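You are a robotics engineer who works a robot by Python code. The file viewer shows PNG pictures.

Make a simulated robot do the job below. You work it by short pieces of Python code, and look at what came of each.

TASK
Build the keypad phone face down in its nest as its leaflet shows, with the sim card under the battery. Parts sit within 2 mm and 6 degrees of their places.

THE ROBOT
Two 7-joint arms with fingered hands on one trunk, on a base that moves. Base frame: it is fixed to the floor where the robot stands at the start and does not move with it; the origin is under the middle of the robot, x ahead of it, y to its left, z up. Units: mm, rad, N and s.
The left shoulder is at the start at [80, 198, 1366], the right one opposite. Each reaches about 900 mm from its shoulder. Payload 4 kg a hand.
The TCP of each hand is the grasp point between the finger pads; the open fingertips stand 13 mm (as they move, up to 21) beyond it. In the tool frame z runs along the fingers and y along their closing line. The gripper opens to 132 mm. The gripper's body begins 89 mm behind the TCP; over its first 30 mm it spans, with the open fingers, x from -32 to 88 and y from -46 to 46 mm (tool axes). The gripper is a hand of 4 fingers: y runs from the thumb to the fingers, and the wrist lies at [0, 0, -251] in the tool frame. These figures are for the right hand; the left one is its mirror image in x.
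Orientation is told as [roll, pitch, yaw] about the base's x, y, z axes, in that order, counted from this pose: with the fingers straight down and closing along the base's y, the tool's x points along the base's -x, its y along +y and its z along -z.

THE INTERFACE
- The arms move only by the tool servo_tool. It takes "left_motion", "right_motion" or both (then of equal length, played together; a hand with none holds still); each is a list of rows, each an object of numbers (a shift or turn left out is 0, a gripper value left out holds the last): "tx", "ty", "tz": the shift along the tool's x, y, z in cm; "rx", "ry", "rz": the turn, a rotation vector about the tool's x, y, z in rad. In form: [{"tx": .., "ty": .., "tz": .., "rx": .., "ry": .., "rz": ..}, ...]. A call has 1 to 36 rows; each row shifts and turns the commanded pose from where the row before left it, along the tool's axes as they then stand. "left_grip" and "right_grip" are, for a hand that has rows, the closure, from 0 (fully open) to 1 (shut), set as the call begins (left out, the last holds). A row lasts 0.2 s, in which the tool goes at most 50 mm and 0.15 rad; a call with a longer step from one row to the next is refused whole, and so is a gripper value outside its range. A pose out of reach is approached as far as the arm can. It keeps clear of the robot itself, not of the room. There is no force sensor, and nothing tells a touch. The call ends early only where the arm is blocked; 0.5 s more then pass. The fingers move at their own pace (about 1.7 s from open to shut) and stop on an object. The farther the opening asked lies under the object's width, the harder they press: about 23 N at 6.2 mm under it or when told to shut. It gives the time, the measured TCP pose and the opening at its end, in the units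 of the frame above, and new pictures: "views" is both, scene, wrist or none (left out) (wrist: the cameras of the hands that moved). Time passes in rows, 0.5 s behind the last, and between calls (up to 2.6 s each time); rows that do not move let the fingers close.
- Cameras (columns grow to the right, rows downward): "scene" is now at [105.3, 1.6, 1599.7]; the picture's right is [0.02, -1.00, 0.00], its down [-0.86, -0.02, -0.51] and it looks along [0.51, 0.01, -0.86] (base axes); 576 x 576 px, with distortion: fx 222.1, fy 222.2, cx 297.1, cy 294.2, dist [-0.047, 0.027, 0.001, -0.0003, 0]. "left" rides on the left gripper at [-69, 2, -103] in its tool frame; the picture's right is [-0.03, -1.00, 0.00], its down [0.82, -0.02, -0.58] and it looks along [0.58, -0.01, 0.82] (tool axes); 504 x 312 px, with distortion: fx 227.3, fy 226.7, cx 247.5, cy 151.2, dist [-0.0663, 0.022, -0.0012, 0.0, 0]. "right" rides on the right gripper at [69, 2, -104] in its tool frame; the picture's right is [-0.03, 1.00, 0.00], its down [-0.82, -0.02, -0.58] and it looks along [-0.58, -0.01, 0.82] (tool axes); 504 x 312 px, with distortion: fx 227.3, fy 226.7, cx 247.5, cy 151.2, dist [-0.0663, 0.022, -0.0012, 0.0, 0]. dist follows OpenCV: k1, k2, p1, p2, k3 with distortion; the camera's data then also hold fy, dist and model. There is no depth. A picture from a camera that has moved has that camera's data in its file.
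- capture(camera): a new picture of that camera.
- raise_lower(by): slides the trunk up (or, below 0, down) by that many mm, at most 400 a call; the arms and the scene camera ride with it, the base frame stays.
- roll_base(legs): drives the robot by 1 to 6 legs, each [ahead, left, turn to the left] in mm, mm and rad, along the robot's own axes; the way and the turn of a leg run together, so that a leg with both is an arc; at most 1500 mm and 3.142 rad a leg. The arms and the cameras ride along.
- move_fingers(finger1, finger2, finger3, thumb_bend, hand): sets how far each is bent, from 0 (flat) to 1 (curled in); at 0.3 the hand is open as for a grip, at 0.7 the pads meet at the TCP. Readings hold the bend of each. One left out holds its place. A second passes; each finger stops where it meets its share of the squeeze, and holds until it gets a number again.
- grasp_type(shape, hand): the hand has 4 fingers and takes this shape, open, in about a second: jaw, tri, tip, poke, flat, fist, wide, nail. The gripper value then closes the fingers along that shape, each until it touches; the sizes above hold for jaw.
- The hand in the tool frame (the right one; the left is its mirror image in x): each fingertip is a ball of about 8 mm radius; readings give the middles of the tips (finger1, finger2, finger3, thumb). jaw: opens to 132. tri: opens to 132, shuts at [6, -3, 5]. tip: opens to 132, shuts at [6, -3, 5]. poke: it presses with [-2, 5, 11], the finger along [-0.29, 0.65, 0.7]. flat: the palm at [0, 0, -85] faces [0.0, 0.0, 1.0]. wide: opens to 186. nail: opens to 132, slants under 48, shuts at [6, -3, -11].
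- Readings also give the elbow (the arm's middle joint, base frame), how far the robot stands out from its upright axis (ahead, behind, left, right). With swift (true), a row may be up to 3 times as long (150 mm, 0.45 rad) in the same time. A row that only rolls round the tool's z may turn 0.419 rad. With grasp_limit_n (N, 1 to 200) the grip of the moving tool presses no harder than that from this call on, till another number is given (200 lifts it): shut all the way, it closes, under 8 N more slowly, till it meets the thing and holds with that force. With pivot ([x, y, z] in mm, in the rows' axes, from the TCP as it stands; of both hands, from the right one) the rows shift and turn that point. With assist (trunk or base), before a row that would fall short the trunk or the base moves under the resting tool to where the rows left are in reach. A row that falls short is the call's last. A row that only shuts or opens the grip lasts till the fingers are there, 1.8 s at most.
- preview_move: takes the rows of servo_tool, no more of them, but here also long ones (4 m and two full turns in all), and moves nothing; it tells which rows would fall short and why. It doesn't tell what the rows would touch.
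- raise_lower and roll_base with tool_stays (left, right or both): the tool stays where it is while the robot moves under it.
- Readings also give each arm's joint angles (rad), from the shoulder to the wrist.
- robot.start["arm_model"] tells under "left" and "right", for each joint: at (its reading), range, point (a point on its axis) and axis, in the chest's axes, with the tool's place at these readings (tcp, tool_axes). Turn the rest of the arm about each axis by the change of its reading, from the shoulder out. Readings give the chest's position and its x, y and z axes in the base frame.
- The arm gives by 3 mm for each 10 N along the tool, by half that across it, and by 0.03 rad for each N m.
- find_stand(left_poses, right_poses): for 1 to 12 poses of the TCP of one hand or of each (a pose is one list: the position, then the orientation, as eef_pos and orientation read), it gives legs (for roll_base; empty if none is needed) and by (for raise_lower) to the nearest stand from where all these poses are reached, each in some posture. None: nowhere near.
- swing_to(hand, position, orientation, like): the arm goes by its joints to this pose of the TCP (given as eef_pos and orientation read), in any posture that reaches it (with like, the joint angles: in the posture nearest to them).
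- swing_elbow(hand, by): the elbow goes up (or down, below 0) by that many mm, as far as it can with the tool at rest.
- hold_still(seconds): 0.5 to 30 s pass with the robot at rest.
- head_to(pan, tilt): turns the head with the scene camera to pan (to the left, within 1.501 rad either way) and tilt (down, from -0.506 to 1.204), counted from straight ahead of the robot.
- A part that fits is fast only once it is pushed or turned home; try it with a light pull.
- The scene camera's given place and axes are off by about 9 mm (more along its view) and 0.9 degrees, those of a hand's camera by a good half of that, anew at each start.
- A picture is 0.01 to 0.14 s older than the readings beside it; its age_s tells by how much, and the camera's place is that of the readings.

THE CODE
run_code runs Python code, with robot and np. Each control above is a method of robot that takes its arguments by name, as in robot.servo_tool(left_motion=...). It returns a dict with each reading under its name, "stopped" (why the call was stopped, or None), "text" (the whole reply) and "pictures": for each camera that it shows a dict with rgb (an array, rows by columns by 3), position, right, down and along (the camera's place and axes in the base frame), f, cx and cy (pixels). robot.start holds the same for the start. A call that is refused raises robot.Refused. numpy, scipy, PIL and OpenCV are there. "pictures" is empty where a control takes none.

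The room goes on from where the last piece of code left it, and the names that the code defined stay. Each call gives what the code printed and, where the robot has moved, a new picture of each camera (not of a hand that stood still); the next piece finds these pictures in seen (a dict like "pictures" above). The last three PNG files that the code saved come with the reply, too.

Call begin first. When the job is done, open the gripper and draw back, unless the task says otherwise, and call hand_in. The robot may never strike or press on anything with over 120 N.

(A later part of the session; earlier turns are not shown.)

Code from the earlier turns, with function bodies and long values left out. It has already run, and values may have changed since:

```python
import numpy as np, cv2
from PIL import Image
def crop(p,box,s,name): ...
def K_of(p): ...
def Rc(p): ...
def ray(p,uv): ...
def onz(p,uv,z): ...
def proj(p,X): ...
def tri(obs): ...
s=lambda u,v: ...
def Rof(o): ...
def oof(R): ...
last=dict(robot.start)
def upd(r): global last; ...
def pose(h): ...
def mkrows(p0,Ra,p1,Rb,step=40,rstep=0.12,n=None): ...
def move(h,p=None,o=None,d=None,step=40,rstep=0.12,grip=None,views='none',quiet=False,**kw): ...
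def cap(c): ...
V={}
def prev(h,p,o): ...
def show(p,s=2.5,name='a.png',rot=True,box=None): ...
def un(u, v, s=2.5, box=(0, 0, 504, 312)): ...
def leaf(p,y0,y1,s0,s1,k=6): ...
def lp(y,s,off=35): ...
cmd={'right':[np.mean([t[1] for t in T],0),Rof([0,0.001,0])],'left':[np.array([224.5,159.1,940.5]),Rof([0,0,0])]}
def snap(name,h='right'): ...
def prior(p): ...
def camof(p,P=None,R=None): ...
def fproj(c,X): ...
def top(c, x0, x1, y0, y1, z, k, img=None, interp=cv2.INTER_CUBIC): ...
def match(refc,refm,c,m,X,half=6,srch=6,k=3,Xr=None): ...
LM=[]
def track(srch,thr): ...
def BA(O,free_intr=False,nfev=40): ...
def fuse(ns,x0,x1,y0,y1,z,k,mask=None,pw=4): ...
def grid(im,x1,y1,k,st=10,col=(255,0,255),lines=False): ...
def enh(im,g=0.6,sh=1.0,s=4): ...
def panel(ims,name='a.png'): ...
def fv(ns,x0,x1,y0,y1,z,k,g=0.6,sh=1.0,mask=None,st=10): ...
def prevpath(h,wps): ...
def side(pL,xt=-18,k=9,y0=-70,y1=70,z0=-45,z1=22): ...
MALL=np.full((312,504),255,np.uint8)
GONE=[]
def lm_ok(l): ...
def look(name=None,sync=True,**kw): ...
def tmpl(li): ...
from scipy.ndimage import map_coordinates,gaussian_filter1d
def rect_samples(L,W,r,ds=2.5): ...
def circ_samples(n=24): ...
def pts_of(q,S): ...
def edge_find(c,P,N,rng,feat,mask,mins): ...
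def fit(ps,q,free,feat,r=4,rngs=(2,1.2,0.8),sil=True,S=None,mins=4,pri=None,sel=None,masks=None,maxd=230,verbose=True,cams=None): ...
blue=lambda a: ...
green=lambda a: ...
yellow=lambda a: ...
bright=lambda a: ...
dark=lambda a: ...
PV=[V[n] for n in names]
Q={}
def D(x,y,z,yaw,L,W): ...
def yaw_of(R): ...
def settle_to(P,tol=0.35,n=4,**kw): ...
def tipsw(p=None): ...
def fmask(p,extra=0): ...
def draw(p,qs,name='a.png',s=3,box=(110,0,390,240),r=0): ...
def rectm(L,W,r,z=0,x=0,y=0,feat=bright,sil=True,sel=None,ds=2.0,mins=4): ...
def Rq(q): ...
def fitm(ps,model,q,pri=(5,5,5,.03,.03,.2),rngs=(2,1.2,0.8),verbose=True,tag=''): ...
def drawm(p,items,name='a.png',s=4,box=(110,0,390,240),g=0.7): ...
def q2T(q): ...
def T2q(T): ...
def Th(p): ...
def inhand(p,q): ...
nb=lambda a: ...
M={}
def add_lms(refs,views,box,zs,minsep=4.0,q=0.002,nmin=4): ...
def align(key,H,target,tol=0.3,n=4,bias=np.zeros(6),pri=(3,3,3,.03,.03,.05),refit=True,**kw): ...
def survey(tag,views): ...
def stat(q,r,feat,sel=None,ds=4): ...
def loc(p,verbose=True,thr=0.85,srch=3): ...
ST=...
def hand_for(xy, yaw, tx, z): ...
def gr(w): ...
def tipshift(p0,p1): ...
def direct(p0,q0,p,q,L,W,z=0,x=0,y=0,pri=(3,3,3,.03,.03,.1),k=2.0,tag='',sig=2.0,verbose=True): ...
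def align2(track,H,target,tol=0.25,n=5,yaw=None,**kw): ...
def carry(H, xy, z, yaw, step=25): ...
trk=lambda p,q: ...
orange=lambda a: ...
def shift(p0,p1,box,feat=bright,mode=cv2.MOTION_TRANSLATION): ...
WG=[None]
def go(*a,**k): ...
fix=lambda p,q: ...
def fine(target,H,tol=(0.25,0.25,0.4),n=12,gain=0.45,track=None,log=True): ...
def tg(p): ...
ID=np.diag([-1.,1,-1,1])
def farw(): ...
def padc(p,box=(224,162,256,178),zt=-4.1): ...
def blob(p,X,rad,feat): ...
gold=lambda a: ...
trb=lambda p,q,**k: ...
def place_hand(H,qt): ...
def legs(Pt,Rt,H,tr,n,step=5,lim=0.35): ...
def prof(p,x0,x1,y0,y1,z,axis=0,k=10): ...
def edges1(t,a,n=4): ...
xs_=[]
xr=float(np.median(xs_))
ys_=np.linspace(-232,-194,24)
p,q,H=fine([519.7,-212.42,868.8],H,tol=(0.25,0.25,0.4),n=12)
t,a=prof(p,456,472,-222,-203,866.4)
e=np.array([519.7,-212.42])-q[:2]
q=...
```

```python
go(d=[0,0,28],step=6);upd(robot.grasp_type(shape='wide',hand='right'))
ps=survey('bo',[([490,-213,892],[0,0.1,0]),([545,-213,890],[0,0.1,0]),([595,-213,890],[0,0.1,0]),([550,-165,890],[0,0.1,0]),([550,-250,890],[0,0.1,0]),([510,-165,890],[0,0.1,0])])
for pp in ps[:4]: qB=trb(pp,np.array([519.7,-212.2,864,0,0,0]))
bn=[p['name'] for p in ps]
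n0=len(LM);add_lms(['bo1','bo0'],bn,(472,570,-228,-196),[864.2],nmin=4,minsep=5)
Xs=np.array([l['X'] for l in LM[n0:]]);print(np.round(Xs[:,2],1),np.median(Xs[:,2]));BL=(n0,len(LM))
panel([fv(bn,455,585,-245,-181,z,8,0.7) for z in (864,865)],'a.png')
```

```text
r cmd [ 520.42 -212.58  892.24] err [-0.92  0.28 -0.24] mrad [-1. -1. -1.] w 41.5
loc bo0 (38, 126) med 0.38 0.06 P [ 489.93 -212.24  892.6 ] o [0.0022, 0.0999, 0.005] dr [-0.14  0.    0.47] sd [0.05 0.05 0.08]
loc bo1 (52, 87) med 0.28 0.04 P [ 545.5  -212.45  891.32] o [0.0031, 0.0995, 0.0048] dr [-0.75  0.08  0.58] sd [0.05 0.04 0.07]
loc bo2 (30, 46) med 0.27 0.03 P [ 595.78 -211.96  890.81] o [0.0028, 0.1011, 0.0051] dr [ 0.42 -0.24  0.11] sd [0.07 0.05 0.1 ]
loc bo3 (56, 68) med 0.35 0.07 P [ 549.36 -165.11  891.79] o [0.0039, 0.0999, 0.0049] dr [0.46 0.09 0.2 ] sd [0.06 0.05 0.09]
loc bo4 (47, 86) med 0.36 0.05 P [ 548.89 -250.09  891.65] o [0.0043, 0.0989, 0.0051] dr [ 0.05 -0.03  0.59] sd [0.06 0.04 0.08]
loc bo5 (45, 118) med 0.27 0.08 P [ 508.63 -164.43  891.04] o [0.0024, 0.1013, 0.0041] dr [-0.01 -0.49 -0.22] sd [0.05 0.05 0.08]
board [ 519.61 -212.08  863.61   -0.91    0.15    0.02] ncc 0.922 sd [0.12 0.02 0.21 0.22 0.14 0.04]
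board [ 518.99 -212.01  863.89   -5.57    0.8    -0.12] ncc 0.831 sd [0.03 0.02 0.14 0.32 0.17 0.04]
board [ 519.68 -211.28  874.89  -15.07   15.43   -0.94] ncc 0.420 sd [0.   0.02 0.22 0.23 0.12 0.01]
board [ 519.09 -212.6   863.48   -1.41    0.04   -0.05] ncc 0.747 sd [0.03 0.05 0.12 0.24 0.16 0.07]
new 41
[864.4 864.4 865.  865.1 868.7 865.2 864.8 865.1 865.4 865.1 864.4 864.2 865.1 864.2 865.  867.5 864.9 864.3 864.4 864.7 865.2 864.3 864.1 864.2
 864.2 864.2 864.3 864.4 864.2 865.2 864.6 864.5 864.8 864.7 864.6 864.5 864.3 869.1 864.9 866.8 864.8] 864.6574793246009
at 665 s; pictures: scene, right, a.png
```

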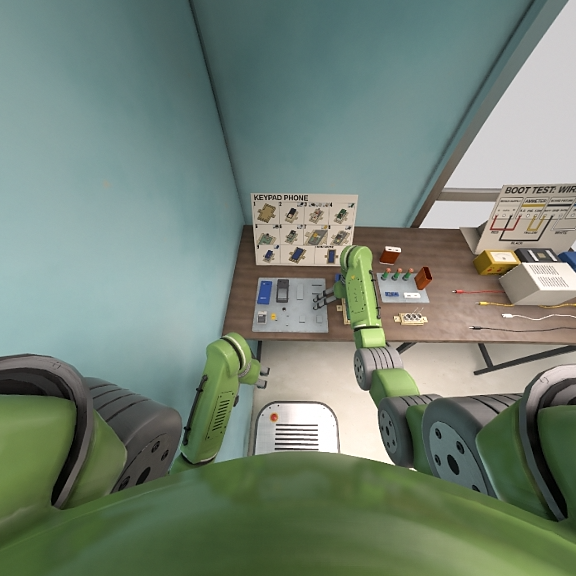

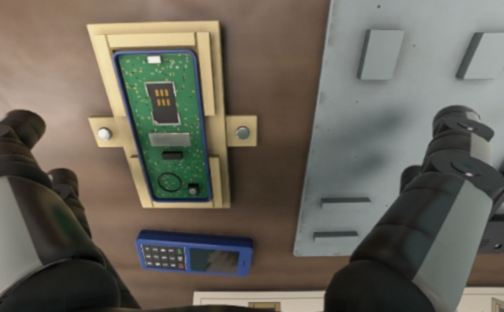

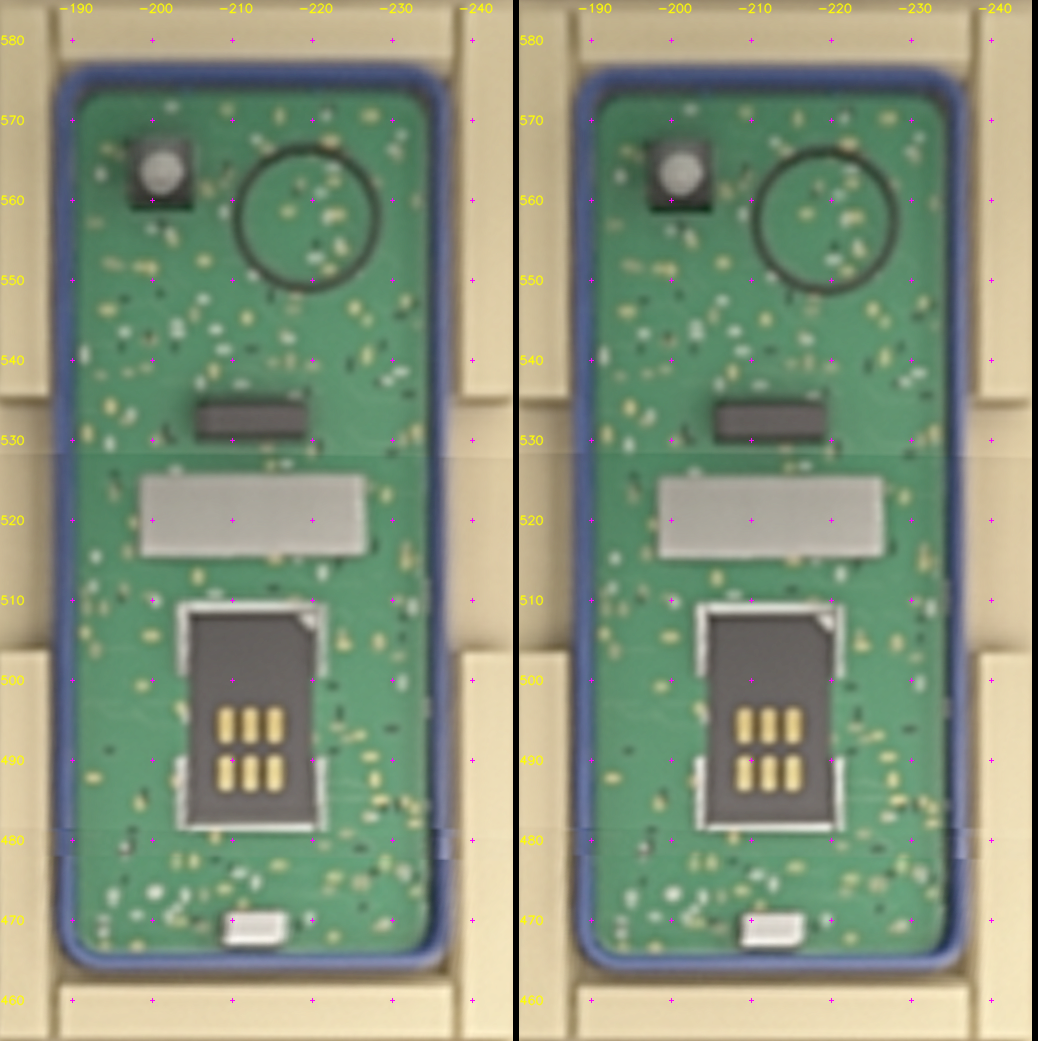

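```python
Q['spko']=fit(PV,D(509.55,58.77,858.3,0,14.3,14.3),['x','y','z','L'],lambda a:a[...,0]*1.5-a[...,2]*0.9,S=circ_samples(),rngs=(1,0.7),mins=2)
r1=fit(ps,D(557.7,-219.1,865,0,18.8,18.8),['x','y','z','L'],dark,S=circ_samples(36),rngs=(1,0.7),sil=False)
r2=fit(ps,D(557.7,-219.1,865,0,16.5,16.5),['x','y','z','L'],bright,S=circ_samples(36),rngs=(1,0.7),sil=False)
def finger_spheres(w,xs=(18,-18)):
    S=[]
    for x in xs:
      for s in(-1,1):
        y=(w[0] if x>0 else w[1])/2+8
        for dy,dz,r in[(0,0,7.7),(6,-1.5,7.2),(12,-3,7),(17,-4.3,7),(22,-5.5,8.2),(27,-14,8.5),(33,-23,8.5),(39,-32,10)]: S.append((x,s*(y+dy),-10.8+dz,r))
        for dy in(-3.5,-0.5,2.2):
            for dx in(-3.5,0,3.5): S.append((x+dx,s*(y+dy),-3.2,1.0))
    return np.array(S)
def clear(P,R,ws,boxes):
    out=(99,None)
    for w in ws:
        S=finger_spheres(w);X=S[:,:3]@R.T+P
        for nme,b in boxes.items():
            d=np.linalg.norm(np.maximum(0,np.maximum(np.array(b[0::2])-X,X-np.array(b[1::2]))),axis=1)-S[:,3]
            if d.min()<out[0]: out=(round(d.min(),1),nme)
    return out
BM=dict(A=(480,487.6,40.2,48,850,860.5),B=(460,475.5,83.6,91.2,850,860.5),C=(438.5,444.6,41,47.7,850,860.5),kst=(454,478,-23,0,850,860.5),bst=(554,630,-15.5,8,850,860.5),frame=(535.8,648,44.3,92.3,858,869.5),cover=(527,641,116,168,850,865.2),batt=(441,494.2,125,159.2,850,867.6))
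BN=dict(cam=(558.5,567,-205.2,-196.8,860,869.3),conn=(529.5,535.3,-219.5,-205,860,867.8),rimR=(463.7,575.8,-236.5,-234.6,860,866.4),rimL=(463.7,575.8,-190.2,-188.4,860,866.4),rimF=(574,575.8,-236.5,-188.4,860,866.4))
for yd in range(-110,200,10):
    y=np.radians(yd);R=Rof([0,0,y]);o=[]
    for tx in(18,-18):
        ws=[(14,14),(7,7)]
        o.append((clear(hand_for((509.55,58.77),y,tx,854.2),R,ws,BM),clear(hand_for((557.7,-219.1),y,tx,864.5),R,[(12,12),(7,7)],BN)))
    print(yd,o)
```

```text
x=509.48(0.03) y=58.70(0.03) z=858.61(0.13) L=14.17(0.07) n 93 med 0.08
x=557.51(0.03) y=-219.19(0.02) z=864.69(0.06) L=18.75(0.03) n 216 med 0.09
x=557.46(0.03) y=-219.20(0.02) z=864.63(0.06) L=15.68(0.03) n 213 med 0.08
-110 [((np.float64(-7.2), 'frame'), (np.float64(0.3), 'rimF')), ((np.float64(-7.7), 'frame'), (np.float64(0.3), 'rimF'))]
-100 [((np.float64(-7.2), 'frame'), (np.float64(0.3), 'rimF')), ((np.float64(-7.2), 'frame'), (np.float64(0.3), 'rimL'))]
-90 [((np.float64(-7.2), 'frame'), (np.float64(0.3), 'rimF')), ((np.float64(-7.2), 'frame'), (np.float64(0.3), 'rimF'))]
-80 [((np.float64(-7.2), 'frame'), (np.float64(0.3), 'rimF')), ((np.float64(-7.2), 'frame'), (np.float64(0.3), 'rimL'))]
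-70 [((np.float64(-7.2), 'frame'), (np.float64(0.3), 'rimF')), ((np.float64(-7.2), 'frame'), (np.float64(0.3), 'rimL'))]
-60 [((np.float64(-7.2), 'frame'), (np.float64(0.4), 'rimF')), ((np.float64(-7.2), 'frame'), (np.float64(0.3), 'rimL'))]
-50 [((np.float64(-7.2), 'frame'), (np.float64(0.2), 'cam')), ((np.float64(-7.2), 'frame'), (np.float64(0.2), 'cam'))]
-40 [((np.float64(-7.7), 'frame'), (np.float64(-1.0), 'cam')), ((np.float64(-5.5), 'frame'), (np.float64(-1.0), 'cam'))]
-30 [((np.float64(-7.7), 'frame'), (np.float64(-1.4), 'cam')), ((np.float64(-0.4), 'frame'), (np.float64(-1.4), 'cam'))]
-20 [((np.float64(-7.7), 'frame'), (np.float64(-1.7), 'cam')), ((np.float64(-1.3), 'B'), (np.float64(-1.7), 'cam'))]
-10 [((np.float64(-7.7), 'frame'), (np.float64(-1.7), 'cam')), ((np.float64(-1.7), 'B'), (np.float64(-1.7), 'cam'))]
0 [((np.float64(-7.7), 'frame'), (np.float64(-1.6), 'cam')), ((np.float64(-0.1), 'B'), (np.float64(-1.6), 'cam'))]
10 [((np.float64(-7.7), 'frame'), (np.float64(-1.0), 'cam')), ((np.float64(-1.7), 'A'), (np.float64(-1.0), 'cam'))]
20 [((np.float64(-7.7), 'frame'), (np.float64(0.3), 'rimR')), ((np.float64(-1.3), 'A'), (np.float64(0.3), 'rimR'))]
30 [((np.float64(-7.7), 'frame'), (np.float64(0.3), 'rimR')), ((np.float64(1.4), 'A'), (np.float64(0.3), 'rimR'))]
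40 [((np.float64(-7.7), 'frame'), (np.float64(0.3), 'rimL')), ((np.float64(-0.7), 'A'), (np.float64(0.3), 'rimR'))]
50 [((np.float64(-7.7), 'frame'), (np.float64(0.3), 'rimL')), ((np.float64(-2.4), 'A'), (np.float64(0.3), 'rimR'))]
60 [((np.float64(-7.7), 'frame'), (np.float64(0.4), 'rimF')), ((np.float64(-5.7), 'frame'), (np.float64(0.4), 'rimF'))]
70 [((np.float64(-7.7), 'frame'), (np.float64(0.3), 'rimF')), ((np.float64(-7.2), 'frame'), (np.float64(0.3), 'rimF'))]
80 [((np.float64(-7.2), 'frame'), (np.float64(0.3), 'rimL')), ((np.float64(-7.2), 'frame'), (np.float64(0.3), 'rimF'))]
90 [((np.float64(-7.2), 'frame'), (np.float64(0.3), 'rimF')), ((np.float64(-7.2), 'frame'), (np.float64(0.3), 'rimF'))]
100 [((np.float64(-7.2), 'frame'), (np.float64(0.3), 'rimL')), ((np.float64(-7.2), 'frame'), (np.float64(0.3), 'rimF'))]
110 [((np.float64(-7.2), 'frame'), (np.float64(0.3), 'rimL')), ((np.float64(-7.2), 'frame'), (np.float64(0.3), 'rimF'))]
120 [((np.float64(-7.2), 'frame'), (np.float64(0.3), 'rimL')), ((np.float64(-7.2), 'frame'), (np.float64(0.4), 'rimF'))]
130 [((np.float64(-7.2), 'frame'), (np.float64(0.2), 'cam')), ((np.float64(-7.2), 'frame'), (np.float64(0.2), 'cam'))]
140 [((np.float64(-5.5), 'frame'), (np.float64(-1.0), 'cam')), ((np.float64(-7.7), 'frame'), (np.float64(-1.0), 'cam'))]
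150 [((np.float64(-0.4), 'frame'), (np.float64(-1.4), 'cam')), ((np.float64(-7.7), 'frame'), (np.float64(-1.4), 'cam'))]
160 [((np.float64(-1.3), 'B'), (np.float64(-1.7), 'cam')), ((np.float64(-7.7), 'frame'), (np.float64(-1.7), 'cam'))]
170 [((np.float64(-1.7), 'B'), (np.float64(-1.7), 'cam')), ((np.float64(-7.7), 'frame'), (np.float64(-1.7), 'cam'))]
180 [((np.float64(-0.1), 'B'), (np.float64(-1.6), 'cam')), ((np.float64(-7.7), 'frame'), (np.float64(-1.6), 'cam'))]
190 [((np.float64(-1.7), 'A'), (np.float64(-1.0), 'cam')), ((np.float64(-7.7), 'frame'), (np.float64(-1.0), 'cam'))]
at 665 s; pictures: none, as the robot has not moved
```

```python
ys=np.radians(30);Ps=hand_for((509.52,58.74),ys,-18,854.25)
go([500,-60,905],[0,0,0.3]);upd(robot.grasp_type(shape='nail',hand='right'))
go([Ps[0],Ps[1],880],[0,0,ys],grip=gr(13),grasp_limit_n=200);go(pad=4,quiet=True);p=look()
go([Ps[0],Ps[1],864],step=8);p,_,_=fine([Ps[0],Ps[1],864],ID,tol=(0.5,0.5,1),n=5)
M['spk']=[rectm(10.78,10.78,None,feat=dark,sil=False)];qsp=np.array([509.55,58.77,858.5,0,0,0]);PS=(3,3,.01,.001,.001,.001)
fitm([p],M['spk'],qsp,pri=PS,rngs=(1.2,.8),tag='spk');p0=p
go(d=[0,0,-9],step=2);p,_,_=fine(Ps,ID,tol=(0.45,0.45,0.35),n=8);print(tipshift(p0,p).round(2).tolist())
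p['mask']=MALL;q=fitm([p],M['spk'],qsp,pri=PS,rngs=(1.2,.8),tag='spk');print(inhand(p,q)[:3,3]);ps1=p
drawm(p,[(M['spk'],q)],s=8,box=(180,90,300,210),g=0.6)
```

```text
r cmd [500. -60. 905.] err [-1.2  2.   1.8] mrad [ 3. -4.  1.] w 185.1
r cmd [493.93  49.74 880.  ] err [-0.93  0.66  1.7 ] mrad [ 3.  1. -1.] w 13.0
loc v264 (7, 12) med 0.28 0.03 P [493.26  49.96 882.02] o [0.0032, -0.0016, 0.5244] dr [0.33 0.18 0.59] sd [0.08 0.13 0.18]
r cmd [493.93  49.74 864.  ] err [-0.63  0.46 -0.3 ] mrad [ 0.  1. -1.] w 14.6
0 err [-0.07  0.23 -0.14]  14.6
part [494.    49.51 864.14] [ 0.22 -0.08 30.  ] hand [494.    49.51 864.14] nlm (7, 12)
spk [509.76  58.8  858.5    0.    -0.01   0.  ] sd [0.05 0.05 0.01 0.06 0.06 0.06] n 22 med 0.05
r cmd [494.    49.51 855.14] err [-0.5   0.89 -0.34] mrad [-0.  0. -1.] w 14.6
0 err [ 0.19  0.18 -1.08]  14.6
1 err [ 0.3   0.79 -0.47] cmd [ 0.    0.   -0.49] got [-0.12 -0.61 -0.61] 14.6
2 err [ 0.27  0.79 -0.5 ] cmd [ 0.14  0.35 -0.21] got [ 0.03 -0.    0.03] 14.6
3 err [-0.63  0.02  0.09] cmd [ 0.12  0.35 -0.22] got [ 0.9   0.77 -0.59] 14.6
4 err [-0.65  0.02  0.16] cmd [-0.28  0.    0.  ] got [ 0.01 -0.01 -0.08] 14.6
5 err [ 0.45  0.63 -0.11] cmd [-0.29  0.    0.  ] got [-1.1  -0.61  0.27] 14.6
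6 err [0.42 0.71 0.07] cmd [0.2  0.29 0.  ] got [ 0.03 -0.08 -0.18] 14.6
7 err [-0.02 -0.68  0.18] cmd [0.19 0.32 0.  ] got [ 0.44  1.4  -0.11] 14.6
part [493.95  50.42 854.07] [ 0.09 -0.08 30.  ] hand [493.95  50.42 854.07] nlm (4, 11)
[[0.09, -0.06], [-0.17, 0.2], [0.1, 0.15], [0.04, 0.02]]
spk [509.85  58.82 858.5    0.    -0.01  -0.  ] sd [0.05 0.05 0.01 0.06 0.06 0.06] n 23 med 0.09
[-17.97  -0.67  -4.41]
at 682 s; pictures: scene, right, a.png
```

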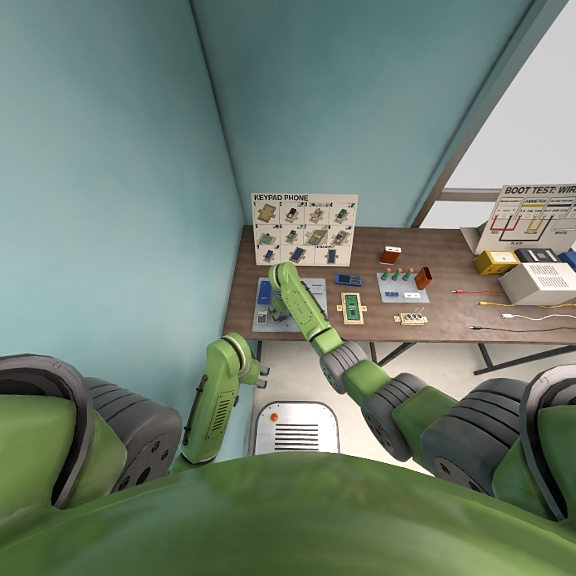

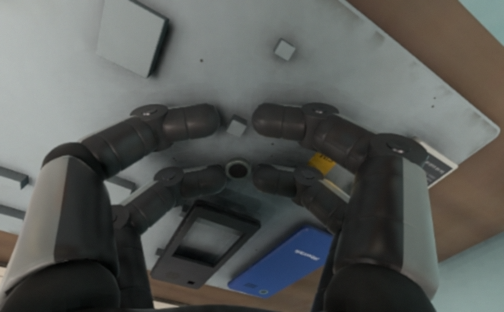

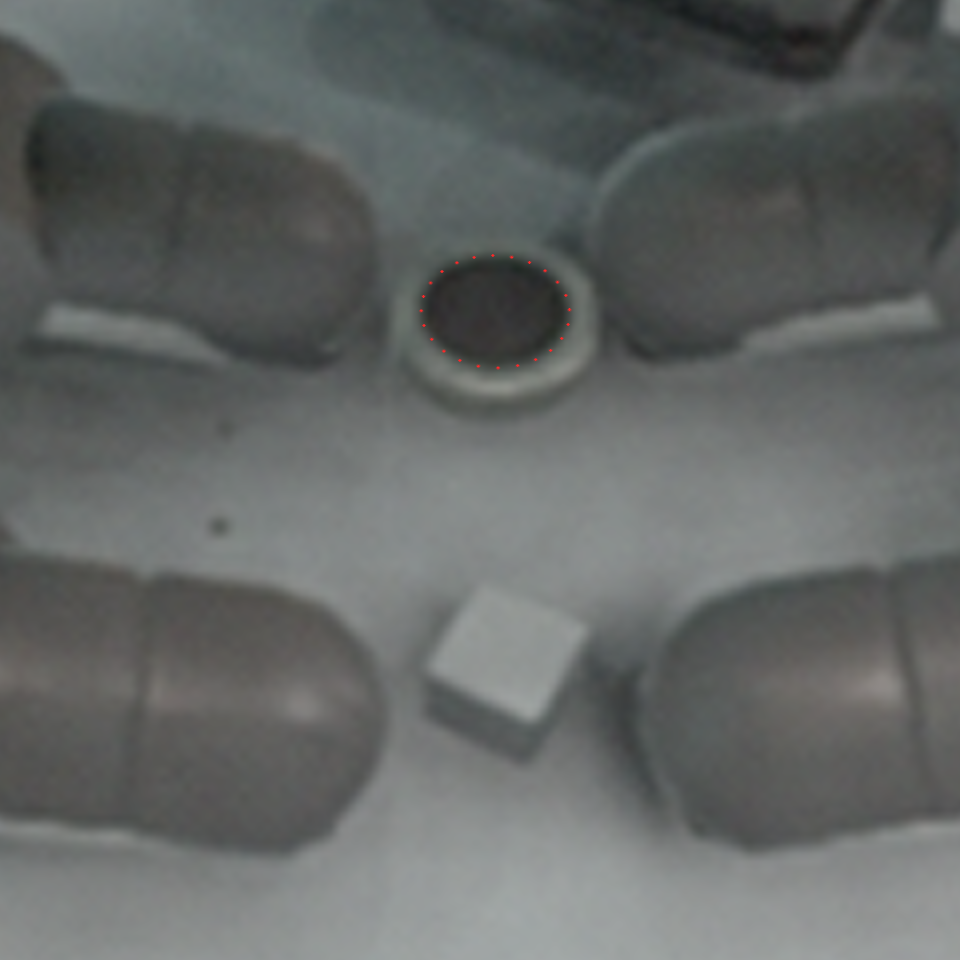

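```python
def trs(p,q,verbose=True,**k):
    p['mask']=MALL;return fitm([p],M['spk'],q,pri=PS,rngs=(1.5,.8),tag='spk',verbose=verbose)
GONE.append((500,520,49,69,855))
r=go(grip=gr(6),grasp_limit_n=2);r=go(pad=3,quiet=True);p=look();q=trs(p,q);H=inhand(p,q);print(H[:3,3],r['right_width'],r['right_fingertips'])
r=go(d=[0,0,4],step=1);p=look();q=trs(p,T2q(Th(p)@H));H1=inhand(p,q);print(H1[:3,3])
i1=drawm(p,[(M['spk'],q)],None,s=8,box=(200,100,280,200),g=0.6)
if abs(H1[0,3]-H[0,3])<0.6:
    r=go(d=[0,0,5],step=2);p=look();q=trs(p,T2q(Th(p)@H));H1=inhand(p,q);print(H1[:3,3])
panel([i1,drawm(p,[(M['spk'],q)],None,s=8,box=(200,100,280,200),g=0.6)])
```

```text
r cmd [493.95  50.42 854.07] err [-0.65  1.68 -0.97] mrad [-2. -0. -1.] w 9.5
loc v274 (1, 11) med 1.70 0.02 P [493.9   51.23 853.67] o [0.0013, -0.0014, 0.5238] dr [0.87 0.01 0.84] sd [0.1  0.41 0.31]
spk [509.31  59.82 858.5    0.    -0.01  -0.  ] sd [0.05 0.04 0.01 0.06 0.06 0.06] n 21 med 0.05
[-17.65  -0.26  -4.8 ] 9.5 [[18.1, 10.9, -12.0], [-17.5, 12.8, -10.3], [-18.5, -12.7, -11.0], [18.4, -12.0, -11.5]]
r cmd [493.9   51.23 857.67] err [-0.6  -0.03 -0.27] mrad [-1. -0. -1.] w 9.5
loc v275 (2, 12) med 0.29 0.02 P [493.69  50.42 857.91] o [0.0013, -0.0014, 0.5237] dr [ 0.3  -0.24  0.47] sd [0.08 0.17 0.21]
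spk [509.08  58.98 862.74   0.    -0.02  -0.  ] sd [0.05 0.05 0.01 0.06 0.06 0.06] n 21 med 0.09
[-17.61  -0.28  -4.81]
r cmd [493.69  50.42 862.91] err [ 0.31  1.18 -0.71] mrad [-1. -0. -1.] w 9.5
loc v276 (4, 12) med 0.33 0.02 P [493.93  50.93 862.88] o [0.0021, -0.0016, 0.5238] dr [-0.3  -0.33  0.74] sd [0.08 0.16 0.18]
spk [509.35  59.49 867.71   0.05  -0.01  -0.  ] sd [0.05 0.05 0.01 0.06 0.06 0.06] n 21 med 0.07
[-17.64  -0.29  -4.81]
at 688 s; pictures: scene, right, a.png
```

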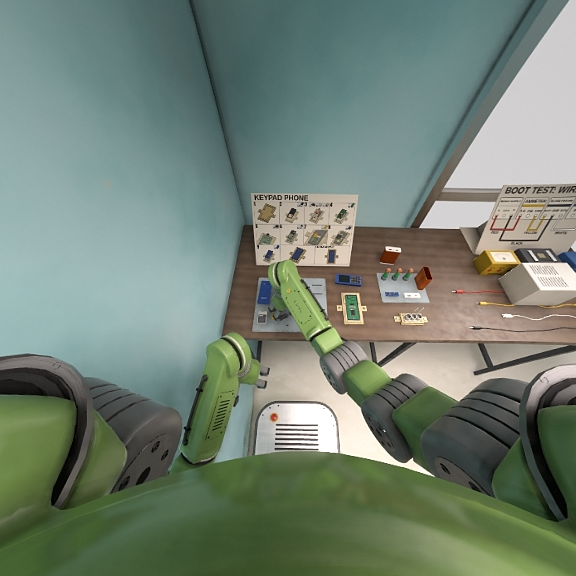

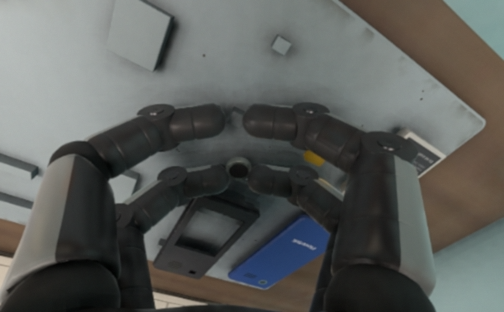

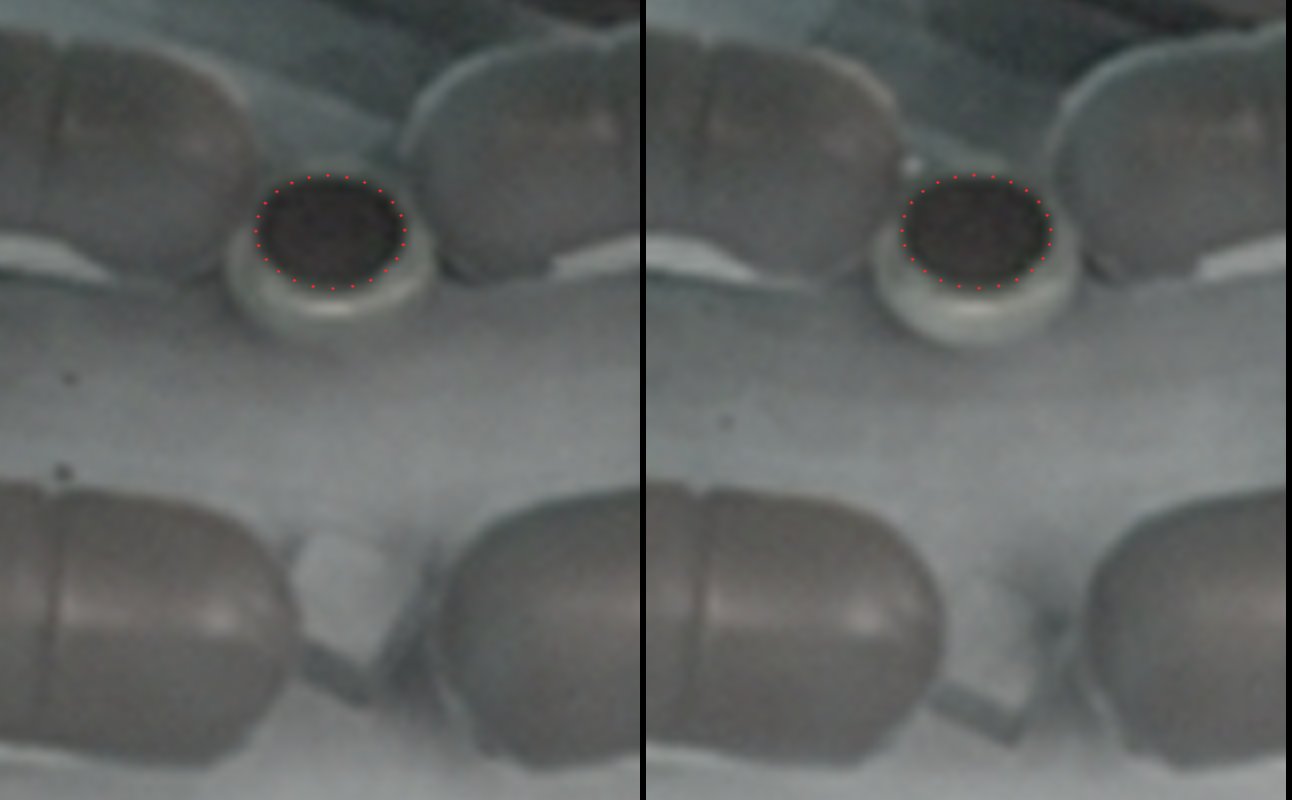

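```python
H=H1.copy();H[:3,3]=[-17.95,-0.28,-4.43];WG[0]=9.5
go(d=[0,0,12],step=3)
P,R=cmd['right'];Pt=np.array([557.5,-219.2,879])-R@H[:3,3]
H=legs(Pt,R,H,trs,3,step=8)
p=look();q=trs(p,T2q(Th(p)@H));H=inhand(p,q);print(H[:3,3])
M['ring']=[rectm(18.75,18.75,None,feat=dark,sil=False),rectm(15.68,15.68,None,feat=bright,sil=False)];qr=np.array([557.49,-219.2,864.66,0,0,0])
p,q,H=fine([557.5,-219.2,873],H,tol=(0.5,0.5,0.8),n=4)
p['mask']=MALL;fitm([p],M['ring'],qr,pri=PS,rngs=(1,.7),tag='ring');drawm(p,[(M['spk'],q),(M['ring'],qr)],s=6,box=(170,70,310,230),g=0.6)
```

```text
r cmd [493.93  50.93 874.88] err [-0.73  0.77  0.02] mrad [-2. -1. -1.] w 9.5
1 [-17.98  -0.27  -4.43] 9.5
2 [-18.03  -0.32  -4.43] 9.5
3 [-17.95  -0.34  -4.43] 9.5
loc v277 (35, 41) med 0.36 0.05 P [ 543.37 -228.67  874.28] o [0.004, -0.0028, 0.5243] dr [-0.62 -0.04 -0.5 ] sd [0.04 0.04 0.07]
spk [ 559.06 -220.    878.76    0.17   -0.03    0.03] sd [0.05 0.05 0.01 0.06 0.06 0.06] n 21 med 0.08
[-17.93  -0.33  -4.43]
0 err [-1.55  0.8  -5.77]  9.5
1 err [-0.26  0.34 -0.71] cmd [-1.32  0.36 -4.9 ] got [-1.29  0.47 -5.06] 9.5
part [ 557.76 -219.54  873.71] [ 0.2  -0.02  0.04] hand [ 542.07 -228.21  869.23] nlm (33, 43)
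ring [ 557.33 -219.12  864.66    0.     -0.      0.  ] sd [0.05 0.05 0.01 0.06 0.06 0.06] n 28 med 0.15
at 701 s; pictures: scene, right, a.png
```

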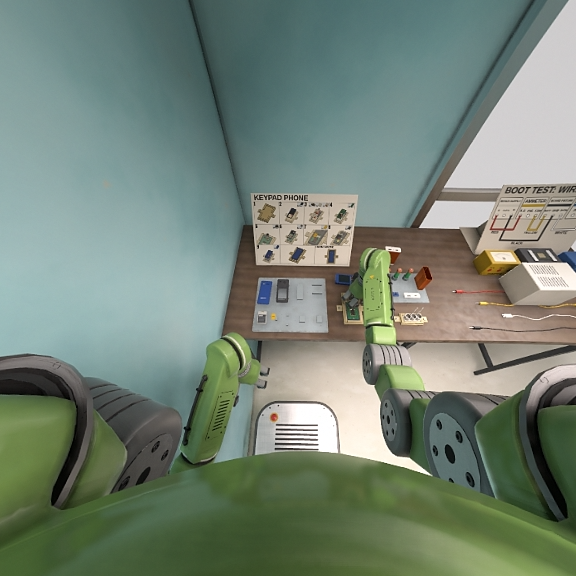

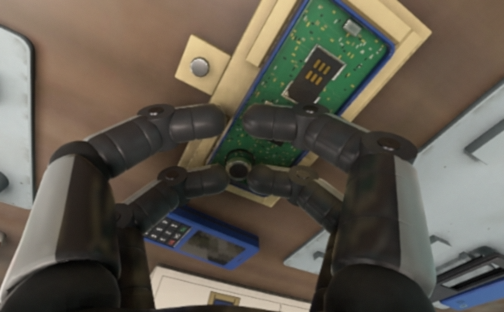

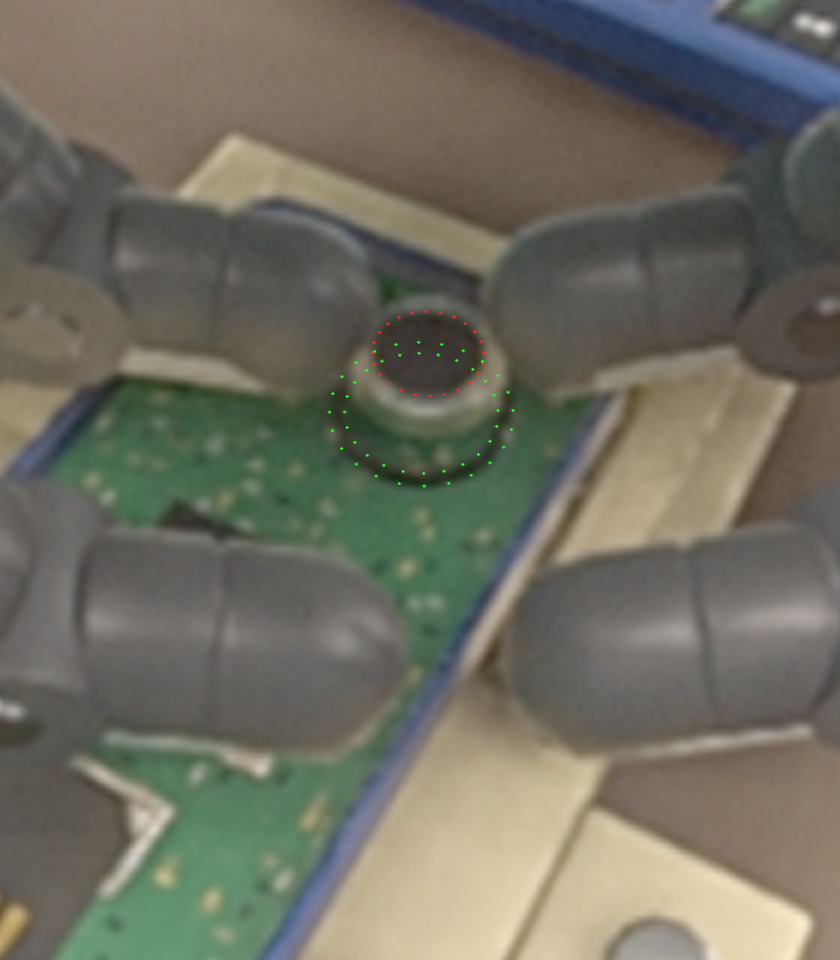

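```python
import inspect
p,q,H=fine([557.4,-219.15,869.2],H,tol=(0.3,0.3,0.35),n=8,track=lambda p,q:trs(p,q,verbose=False))
drawm(p,[(M['spk'],q),(M['ring'],qr)])
print(last['right_width'])
```

```text
0 err [-0.38  0.39 -4.51]  9.5
1 err [-0.13 -0.24 -0.36] cmd [-0.17  0.18 -3.83] got [-0.24  0.63 -4.15] 9.5
2 err [-0.08 -0.22 -0.37] cmd [ 0.   -0.11 -0.16] got [-0.06 -0.03  0.01] 9.5
3 err [-0.13 -0.25 -0.38] cmd [ 0.   -0.1  -0.17] got [0.05 0.04 0.01] 9.5
4 err [-0.12  0.85  0.37] cmd [ 0.   -0.11 -0.17] got [-0.   -1.1  -0.75] 9.5
5 err [-0.02 -0.04  0.1 ] cmd [0.   0.38 0.17] got [-0.1   0.89  0.27] 9.5
part [ 557.42 -219.11  869.1 ] [ 0.18 -0.01  0.04] hand [ 541.7  -227.8   864.63] nlm (33, 45)
9.5
at 706 s; pictures: scene, right, a.png
```

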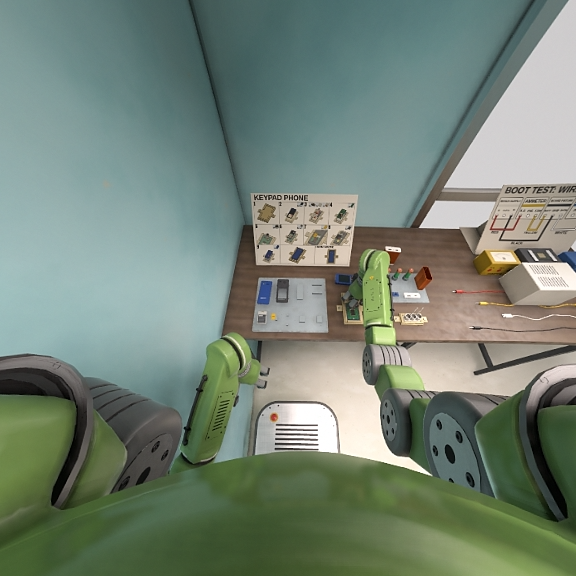

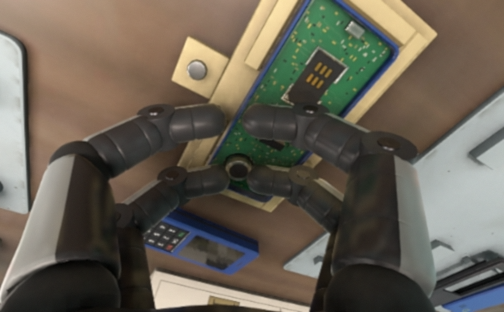

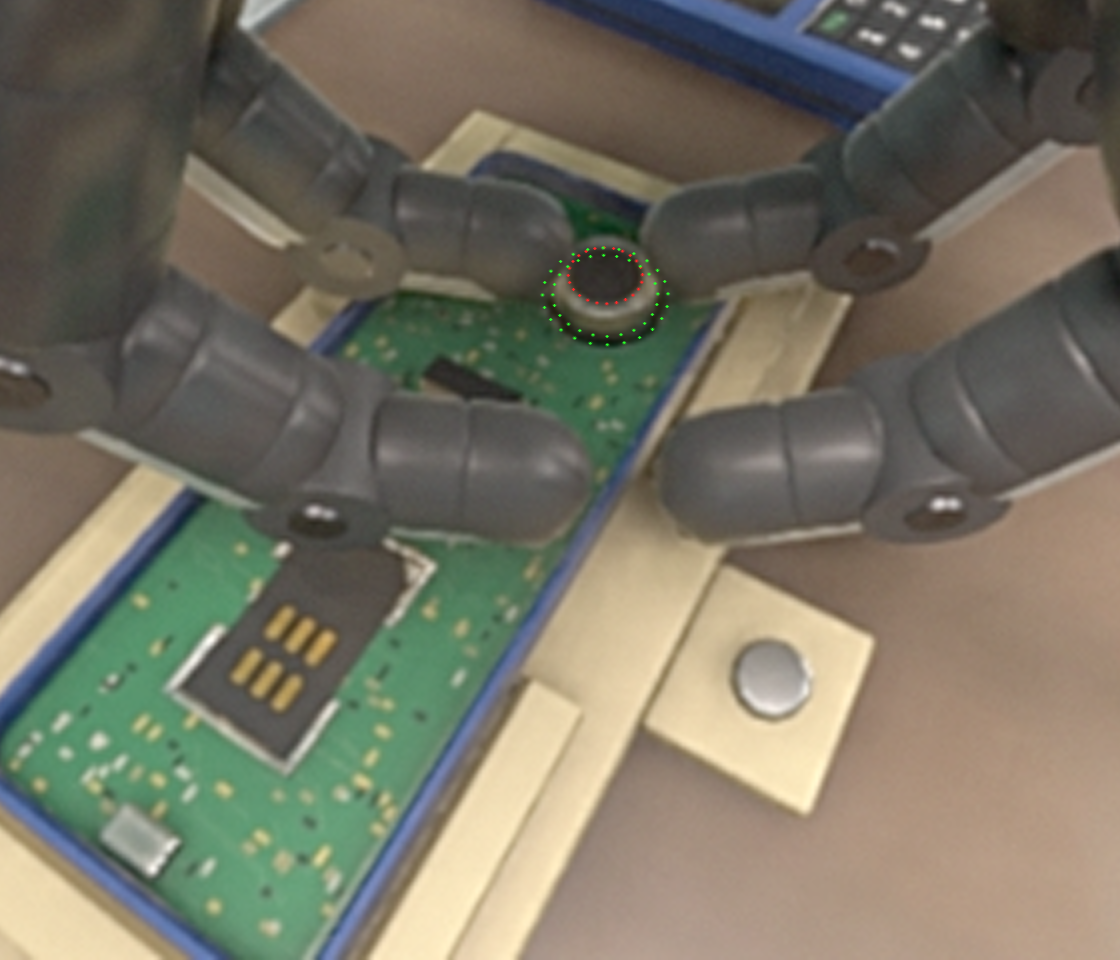

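```python
WG[0]=None
go(d=[0,0,0],grip=gr(13),pad=4,quiet=True);print(last['right_width'])
p=look();q=trs(p,q)
go(d=[0,0,12],step=3,quiet=True);p=look();q=trs(p,q)
drawm(p,[(M['spk'],q),(M['ring'],qr)])
```

```text
13.4
loc v286 (36, 45) med 0.35 0.06 P [ 541.7  -227.79  864.63] o [0.0045, -0.0019, 0.5246] dr [-0.37  0.22 -0.21] sd [0.04 0.04 0.06]
spk [ 556.59 -219.4   869.1     0.18   -0.01    0.04] sd [0.05 0.04 0.01 0.06 0.06 0.06] n 21 med 0.06
loc v287 (39, 44) med 0.35 0.06 P [ 541.55 -227.92  876.61] o [0.0045, -0.0033, 0.5248] dr [ 0.68 -0.13 -0.34] sd [0.04 0.04 0.06]
spk [ 556.61 -219.37  869.1     0.18   -0.02    0.04] sd [0.05 0.05 0.01 0.06 0.06 0.06] n 23 med 0.06
at 710 s; pictures: scene, right, a.png
```

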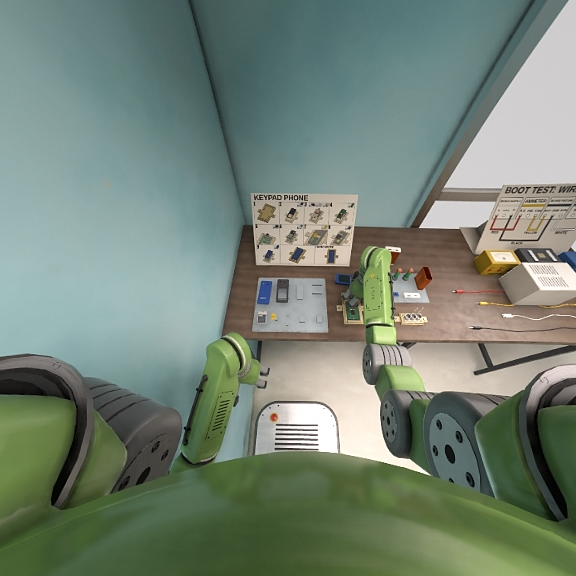

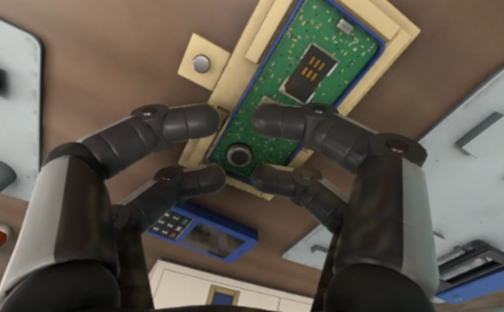

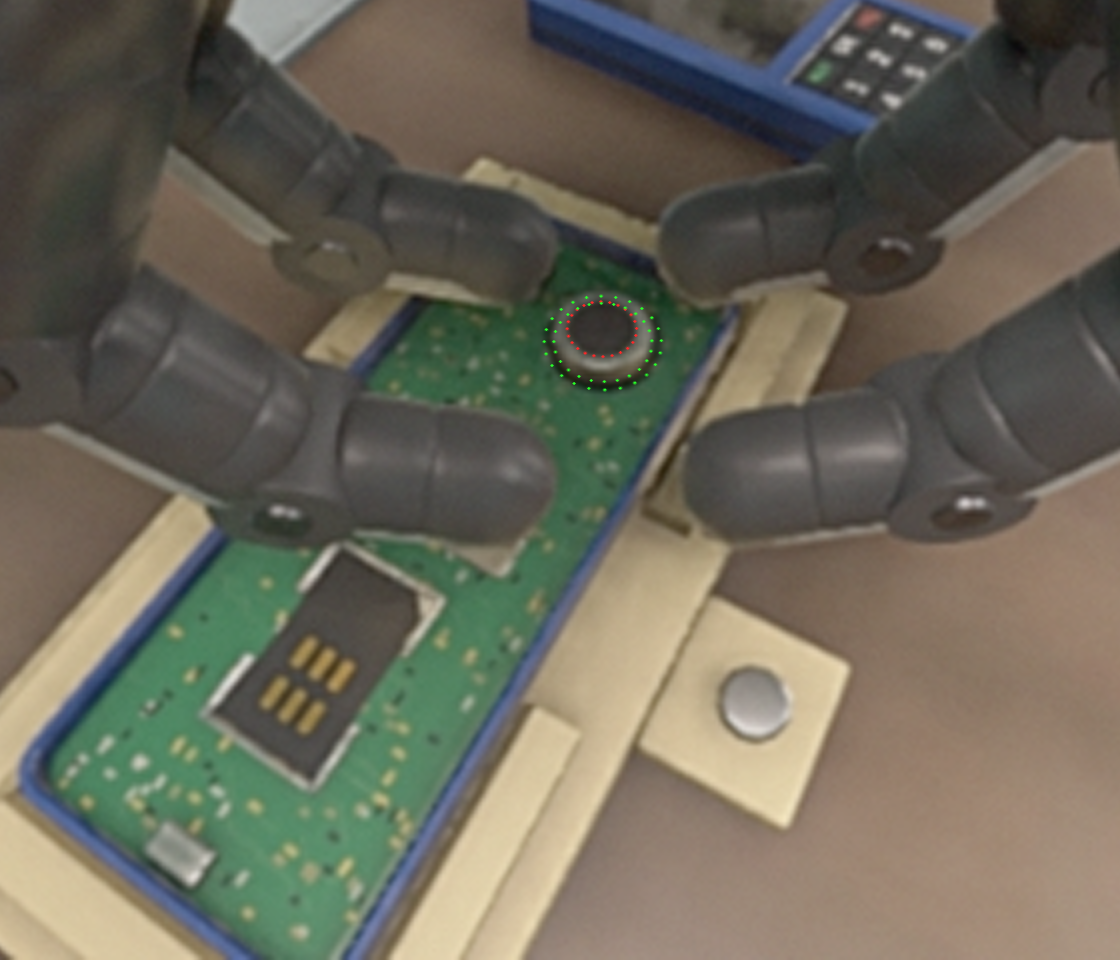

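```python
go(d=[0,0,25],quiet=True,grasp_limit_n=200)
upd(robot.grasp_type(shape='wide',hand='right'))
ps=survey('sp',[([560,-213,892],[0,0.1,0]),([545,-180,892],[0,0.1,0]),([545,-245,892],[0,0.1,0]),([510,-213,892],[0,0.1,0]),([480,-213,892],[0,0.1,0])])
qs=fitm(ps,M['spk'],[557.4,-219.15,868.3,0,0,0],pri=(3,3,3,.05,.05,.001),tag='spk')
fv([p['name'] for p in ps],455,585,-245,-180,864.3,8)
```

```text
loc sp0 (78, 95) med 0.31 0.06 P [ 560.17 -213.2   892.5 ] o [-0.003, 0.1017, 0.0018] dr [-0.88  0.15 -0.39] sd [0.04 0.04 0.07]
loc sp1 (88, 88) med 0.27 0.06 P [ 545.4  -180.02  892.39] o [-0.0026, 0.1014, 0.0024] dr [-0.06 -0.49  0.25] sd [0.04 0.04 0.08]
loc sp2 (77, 88) med 0.26 0.05 P [ 545.55 -245.35  893.56] o [-0.0029, 0.1015, 0.0025] dr [0.11 0.37 0.07] sd [0.04 0.04 0.08]
loc sp3 (76, 144) med 0.25 0.09 P [ 510.26 -213.51  892.71] o [-0.0022, 0.1002, 0.003] dr [0.74 0.43 0.15] sd [0.04 0.04 0.07]
loc sp4 (67, 125) med 0.33 0.06 P [ 481.08 -213.22  893.22] o [-0.0019, 0.1015, 0.0026] dr [0.37 0.36 0.3 ] sd [0.05 0.04 0.08]
spk [ 557.03 -219.15  868.53    0.2    -2.67   -0.  ] sd [0.06 0.03 0.1  0.75 0.52 0.06] n 120 med 0.07
at 719 s; pictures: scene, right
```

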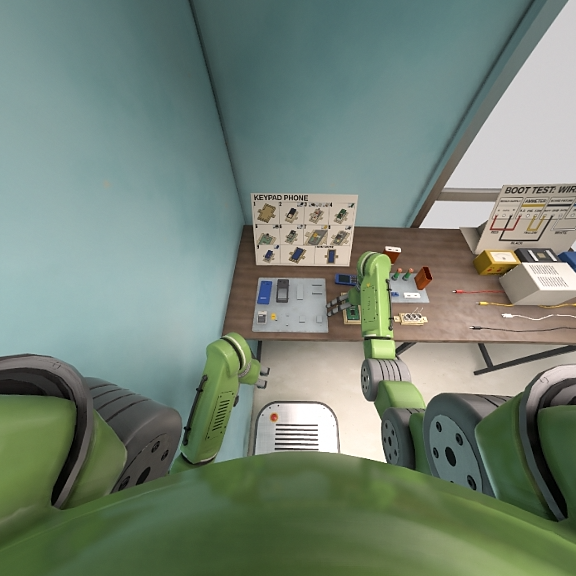

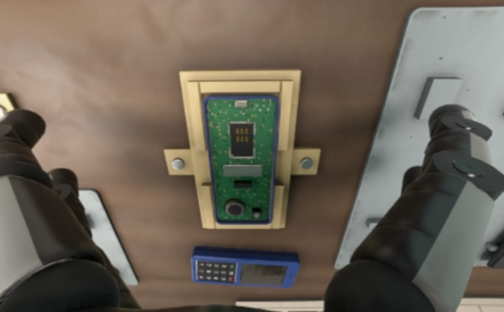

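```python
def crop(p,X,half=26,s=9,g=0.6):
    c=camof(p);u=fproj(c,np.array(X,float));x0=int(u[0]-half);y0=int(u[1]-half)
    Mx=np.array([[s,0,-x0*s+(s-1)/2],[0,s,-y0*s+(s-1)/2]],float)
    im=cv2.warpAffine(enh(p['rgb'],g,0.5,1.5),Mx,(2*half*s,2*half*s),flags=cv2.INTER_CUBIC)
    return np.ascontiguousarray(im[::-1,::-1])
ims=[crop(p,[557.3,-219.2,866],20,10) for p in ps[:4]]
Image.fromarray(np.vstack([np.hstack(ims[:2]),np.hstack(ims[2:])])).save('a.png')
for sub in ([0,1,2],[0,3],[0,1,2,3,4]):
    fitm([ps[i] for i in sub],M['spk'],[557.4,-219.15,868.3,0,0,0],pri=(3,3,3,.001,.001,.001),tag='flat')
print(qr);fitm(ps,M['ring'],qr,pri=(3,3,.01,.001,.001,.001),tag='ring')
print([(m['P'][:2],m['sil']) for m in M['ring']])
```

```text
flat [ 556.94 -219.08  868.78   -0.     -0.01   -0.  ] sd [0.07 0.03 0.13 0.06 0.06 0.06] n 72 med 0.07
flat [ 556.78 -219.09  869.04   -0.     -0.01    0.  ] sd [0.12 0.04 0.2  0.06 0.06 0.06] n 48 med 0.08
flat [ 557.03 -219.14  868.54   -0.     -0.03   -0.  ] sd [0.06 0.03 0.1  0.06 0.06 0.06] n 120 med 0.09
[ 557.49 -219.2   864.66    0.      0.      0.  ]
ring [ 557.66 -219.45  864.66    0.     -0.04   -0.  ] sd [0.03 0.02 0.01 0.06 0.06 0.06] n 162 med 0.23
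[(array([[9.38, 0.  , 0.  ],
       [9.06, 2.43, 0.  ]]), False), (array([[7.84, 0.  , 0.  ],
       [7.57, 2.03, 0.  ]]), False)]
at 719 s; pictures: a.png
```

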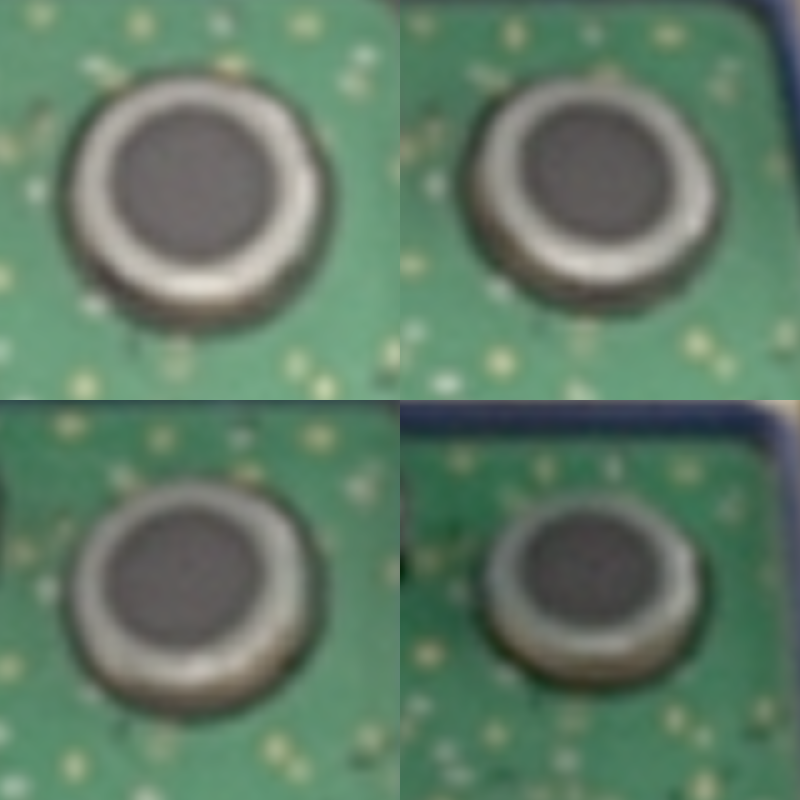

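```python
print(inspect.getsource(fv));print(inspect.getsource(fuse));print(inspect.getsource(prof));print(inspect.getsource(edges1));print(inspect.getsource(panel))
ns=['sp0','sp1','sp2','sp3','sp4']+['bo%d'%i for i in range(6)]
print([(n,V[n]['est'][0]) for n in ns])
im=fv(ns,462,530,-240,-185,864.6,16)
print(type(im))
panel([im])
```

```text
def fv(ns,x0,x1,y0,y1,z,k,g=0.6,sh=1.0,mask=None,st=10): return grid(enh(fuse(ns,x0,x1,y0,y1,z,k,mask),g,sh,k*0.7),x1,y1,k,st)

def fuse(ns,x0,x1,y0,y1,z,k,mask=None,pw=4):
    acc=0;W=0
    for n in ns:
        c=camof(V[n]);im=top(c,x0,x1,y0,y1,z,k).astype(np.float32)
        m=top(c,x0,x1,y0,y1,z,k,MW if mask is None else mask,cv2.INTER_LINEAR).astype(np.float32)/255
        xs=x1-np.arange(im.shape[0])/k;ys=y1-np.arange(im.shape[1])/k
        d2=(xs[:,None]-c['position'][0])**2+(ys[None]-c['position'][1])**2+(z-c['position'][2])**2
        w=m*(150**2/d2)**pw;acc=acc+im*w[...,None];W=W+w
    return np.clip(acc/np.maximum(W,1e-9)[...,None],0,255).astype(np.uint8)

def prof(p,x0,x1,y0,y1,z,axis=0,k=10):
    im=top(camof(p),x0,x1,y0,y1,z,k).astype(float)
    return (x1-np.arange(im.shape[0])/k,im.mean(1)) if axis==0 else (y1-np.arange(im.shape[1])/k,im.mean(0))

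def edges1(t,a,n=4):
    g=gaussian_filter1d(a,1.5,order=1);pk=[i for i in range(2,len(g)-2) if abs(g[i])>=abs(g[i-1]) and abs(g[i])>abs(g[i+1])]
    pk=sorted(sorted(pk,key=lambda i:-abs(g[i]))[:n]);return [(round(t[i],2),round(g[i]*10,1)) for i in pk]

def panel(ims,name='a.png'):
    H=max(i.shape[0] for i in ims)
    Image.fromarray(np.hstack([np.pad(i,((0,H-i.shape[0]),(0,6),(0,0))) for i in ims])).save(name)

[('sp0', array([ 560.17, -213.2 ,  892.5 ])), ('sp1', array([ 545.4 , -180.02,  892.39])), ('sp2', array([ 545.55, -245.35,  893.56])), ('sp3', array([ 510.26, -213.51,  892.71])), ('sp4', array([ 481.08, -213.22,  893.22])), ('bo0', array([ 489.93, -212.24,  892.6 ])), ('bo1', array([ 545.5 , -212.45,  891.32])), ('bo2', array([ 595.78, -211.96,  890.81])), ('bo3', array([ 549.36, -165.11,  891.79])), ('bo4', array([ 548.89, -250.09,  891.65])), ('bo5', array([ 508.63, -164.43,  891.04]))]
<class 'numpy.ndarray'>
at 719 s; pictures: a.png
```

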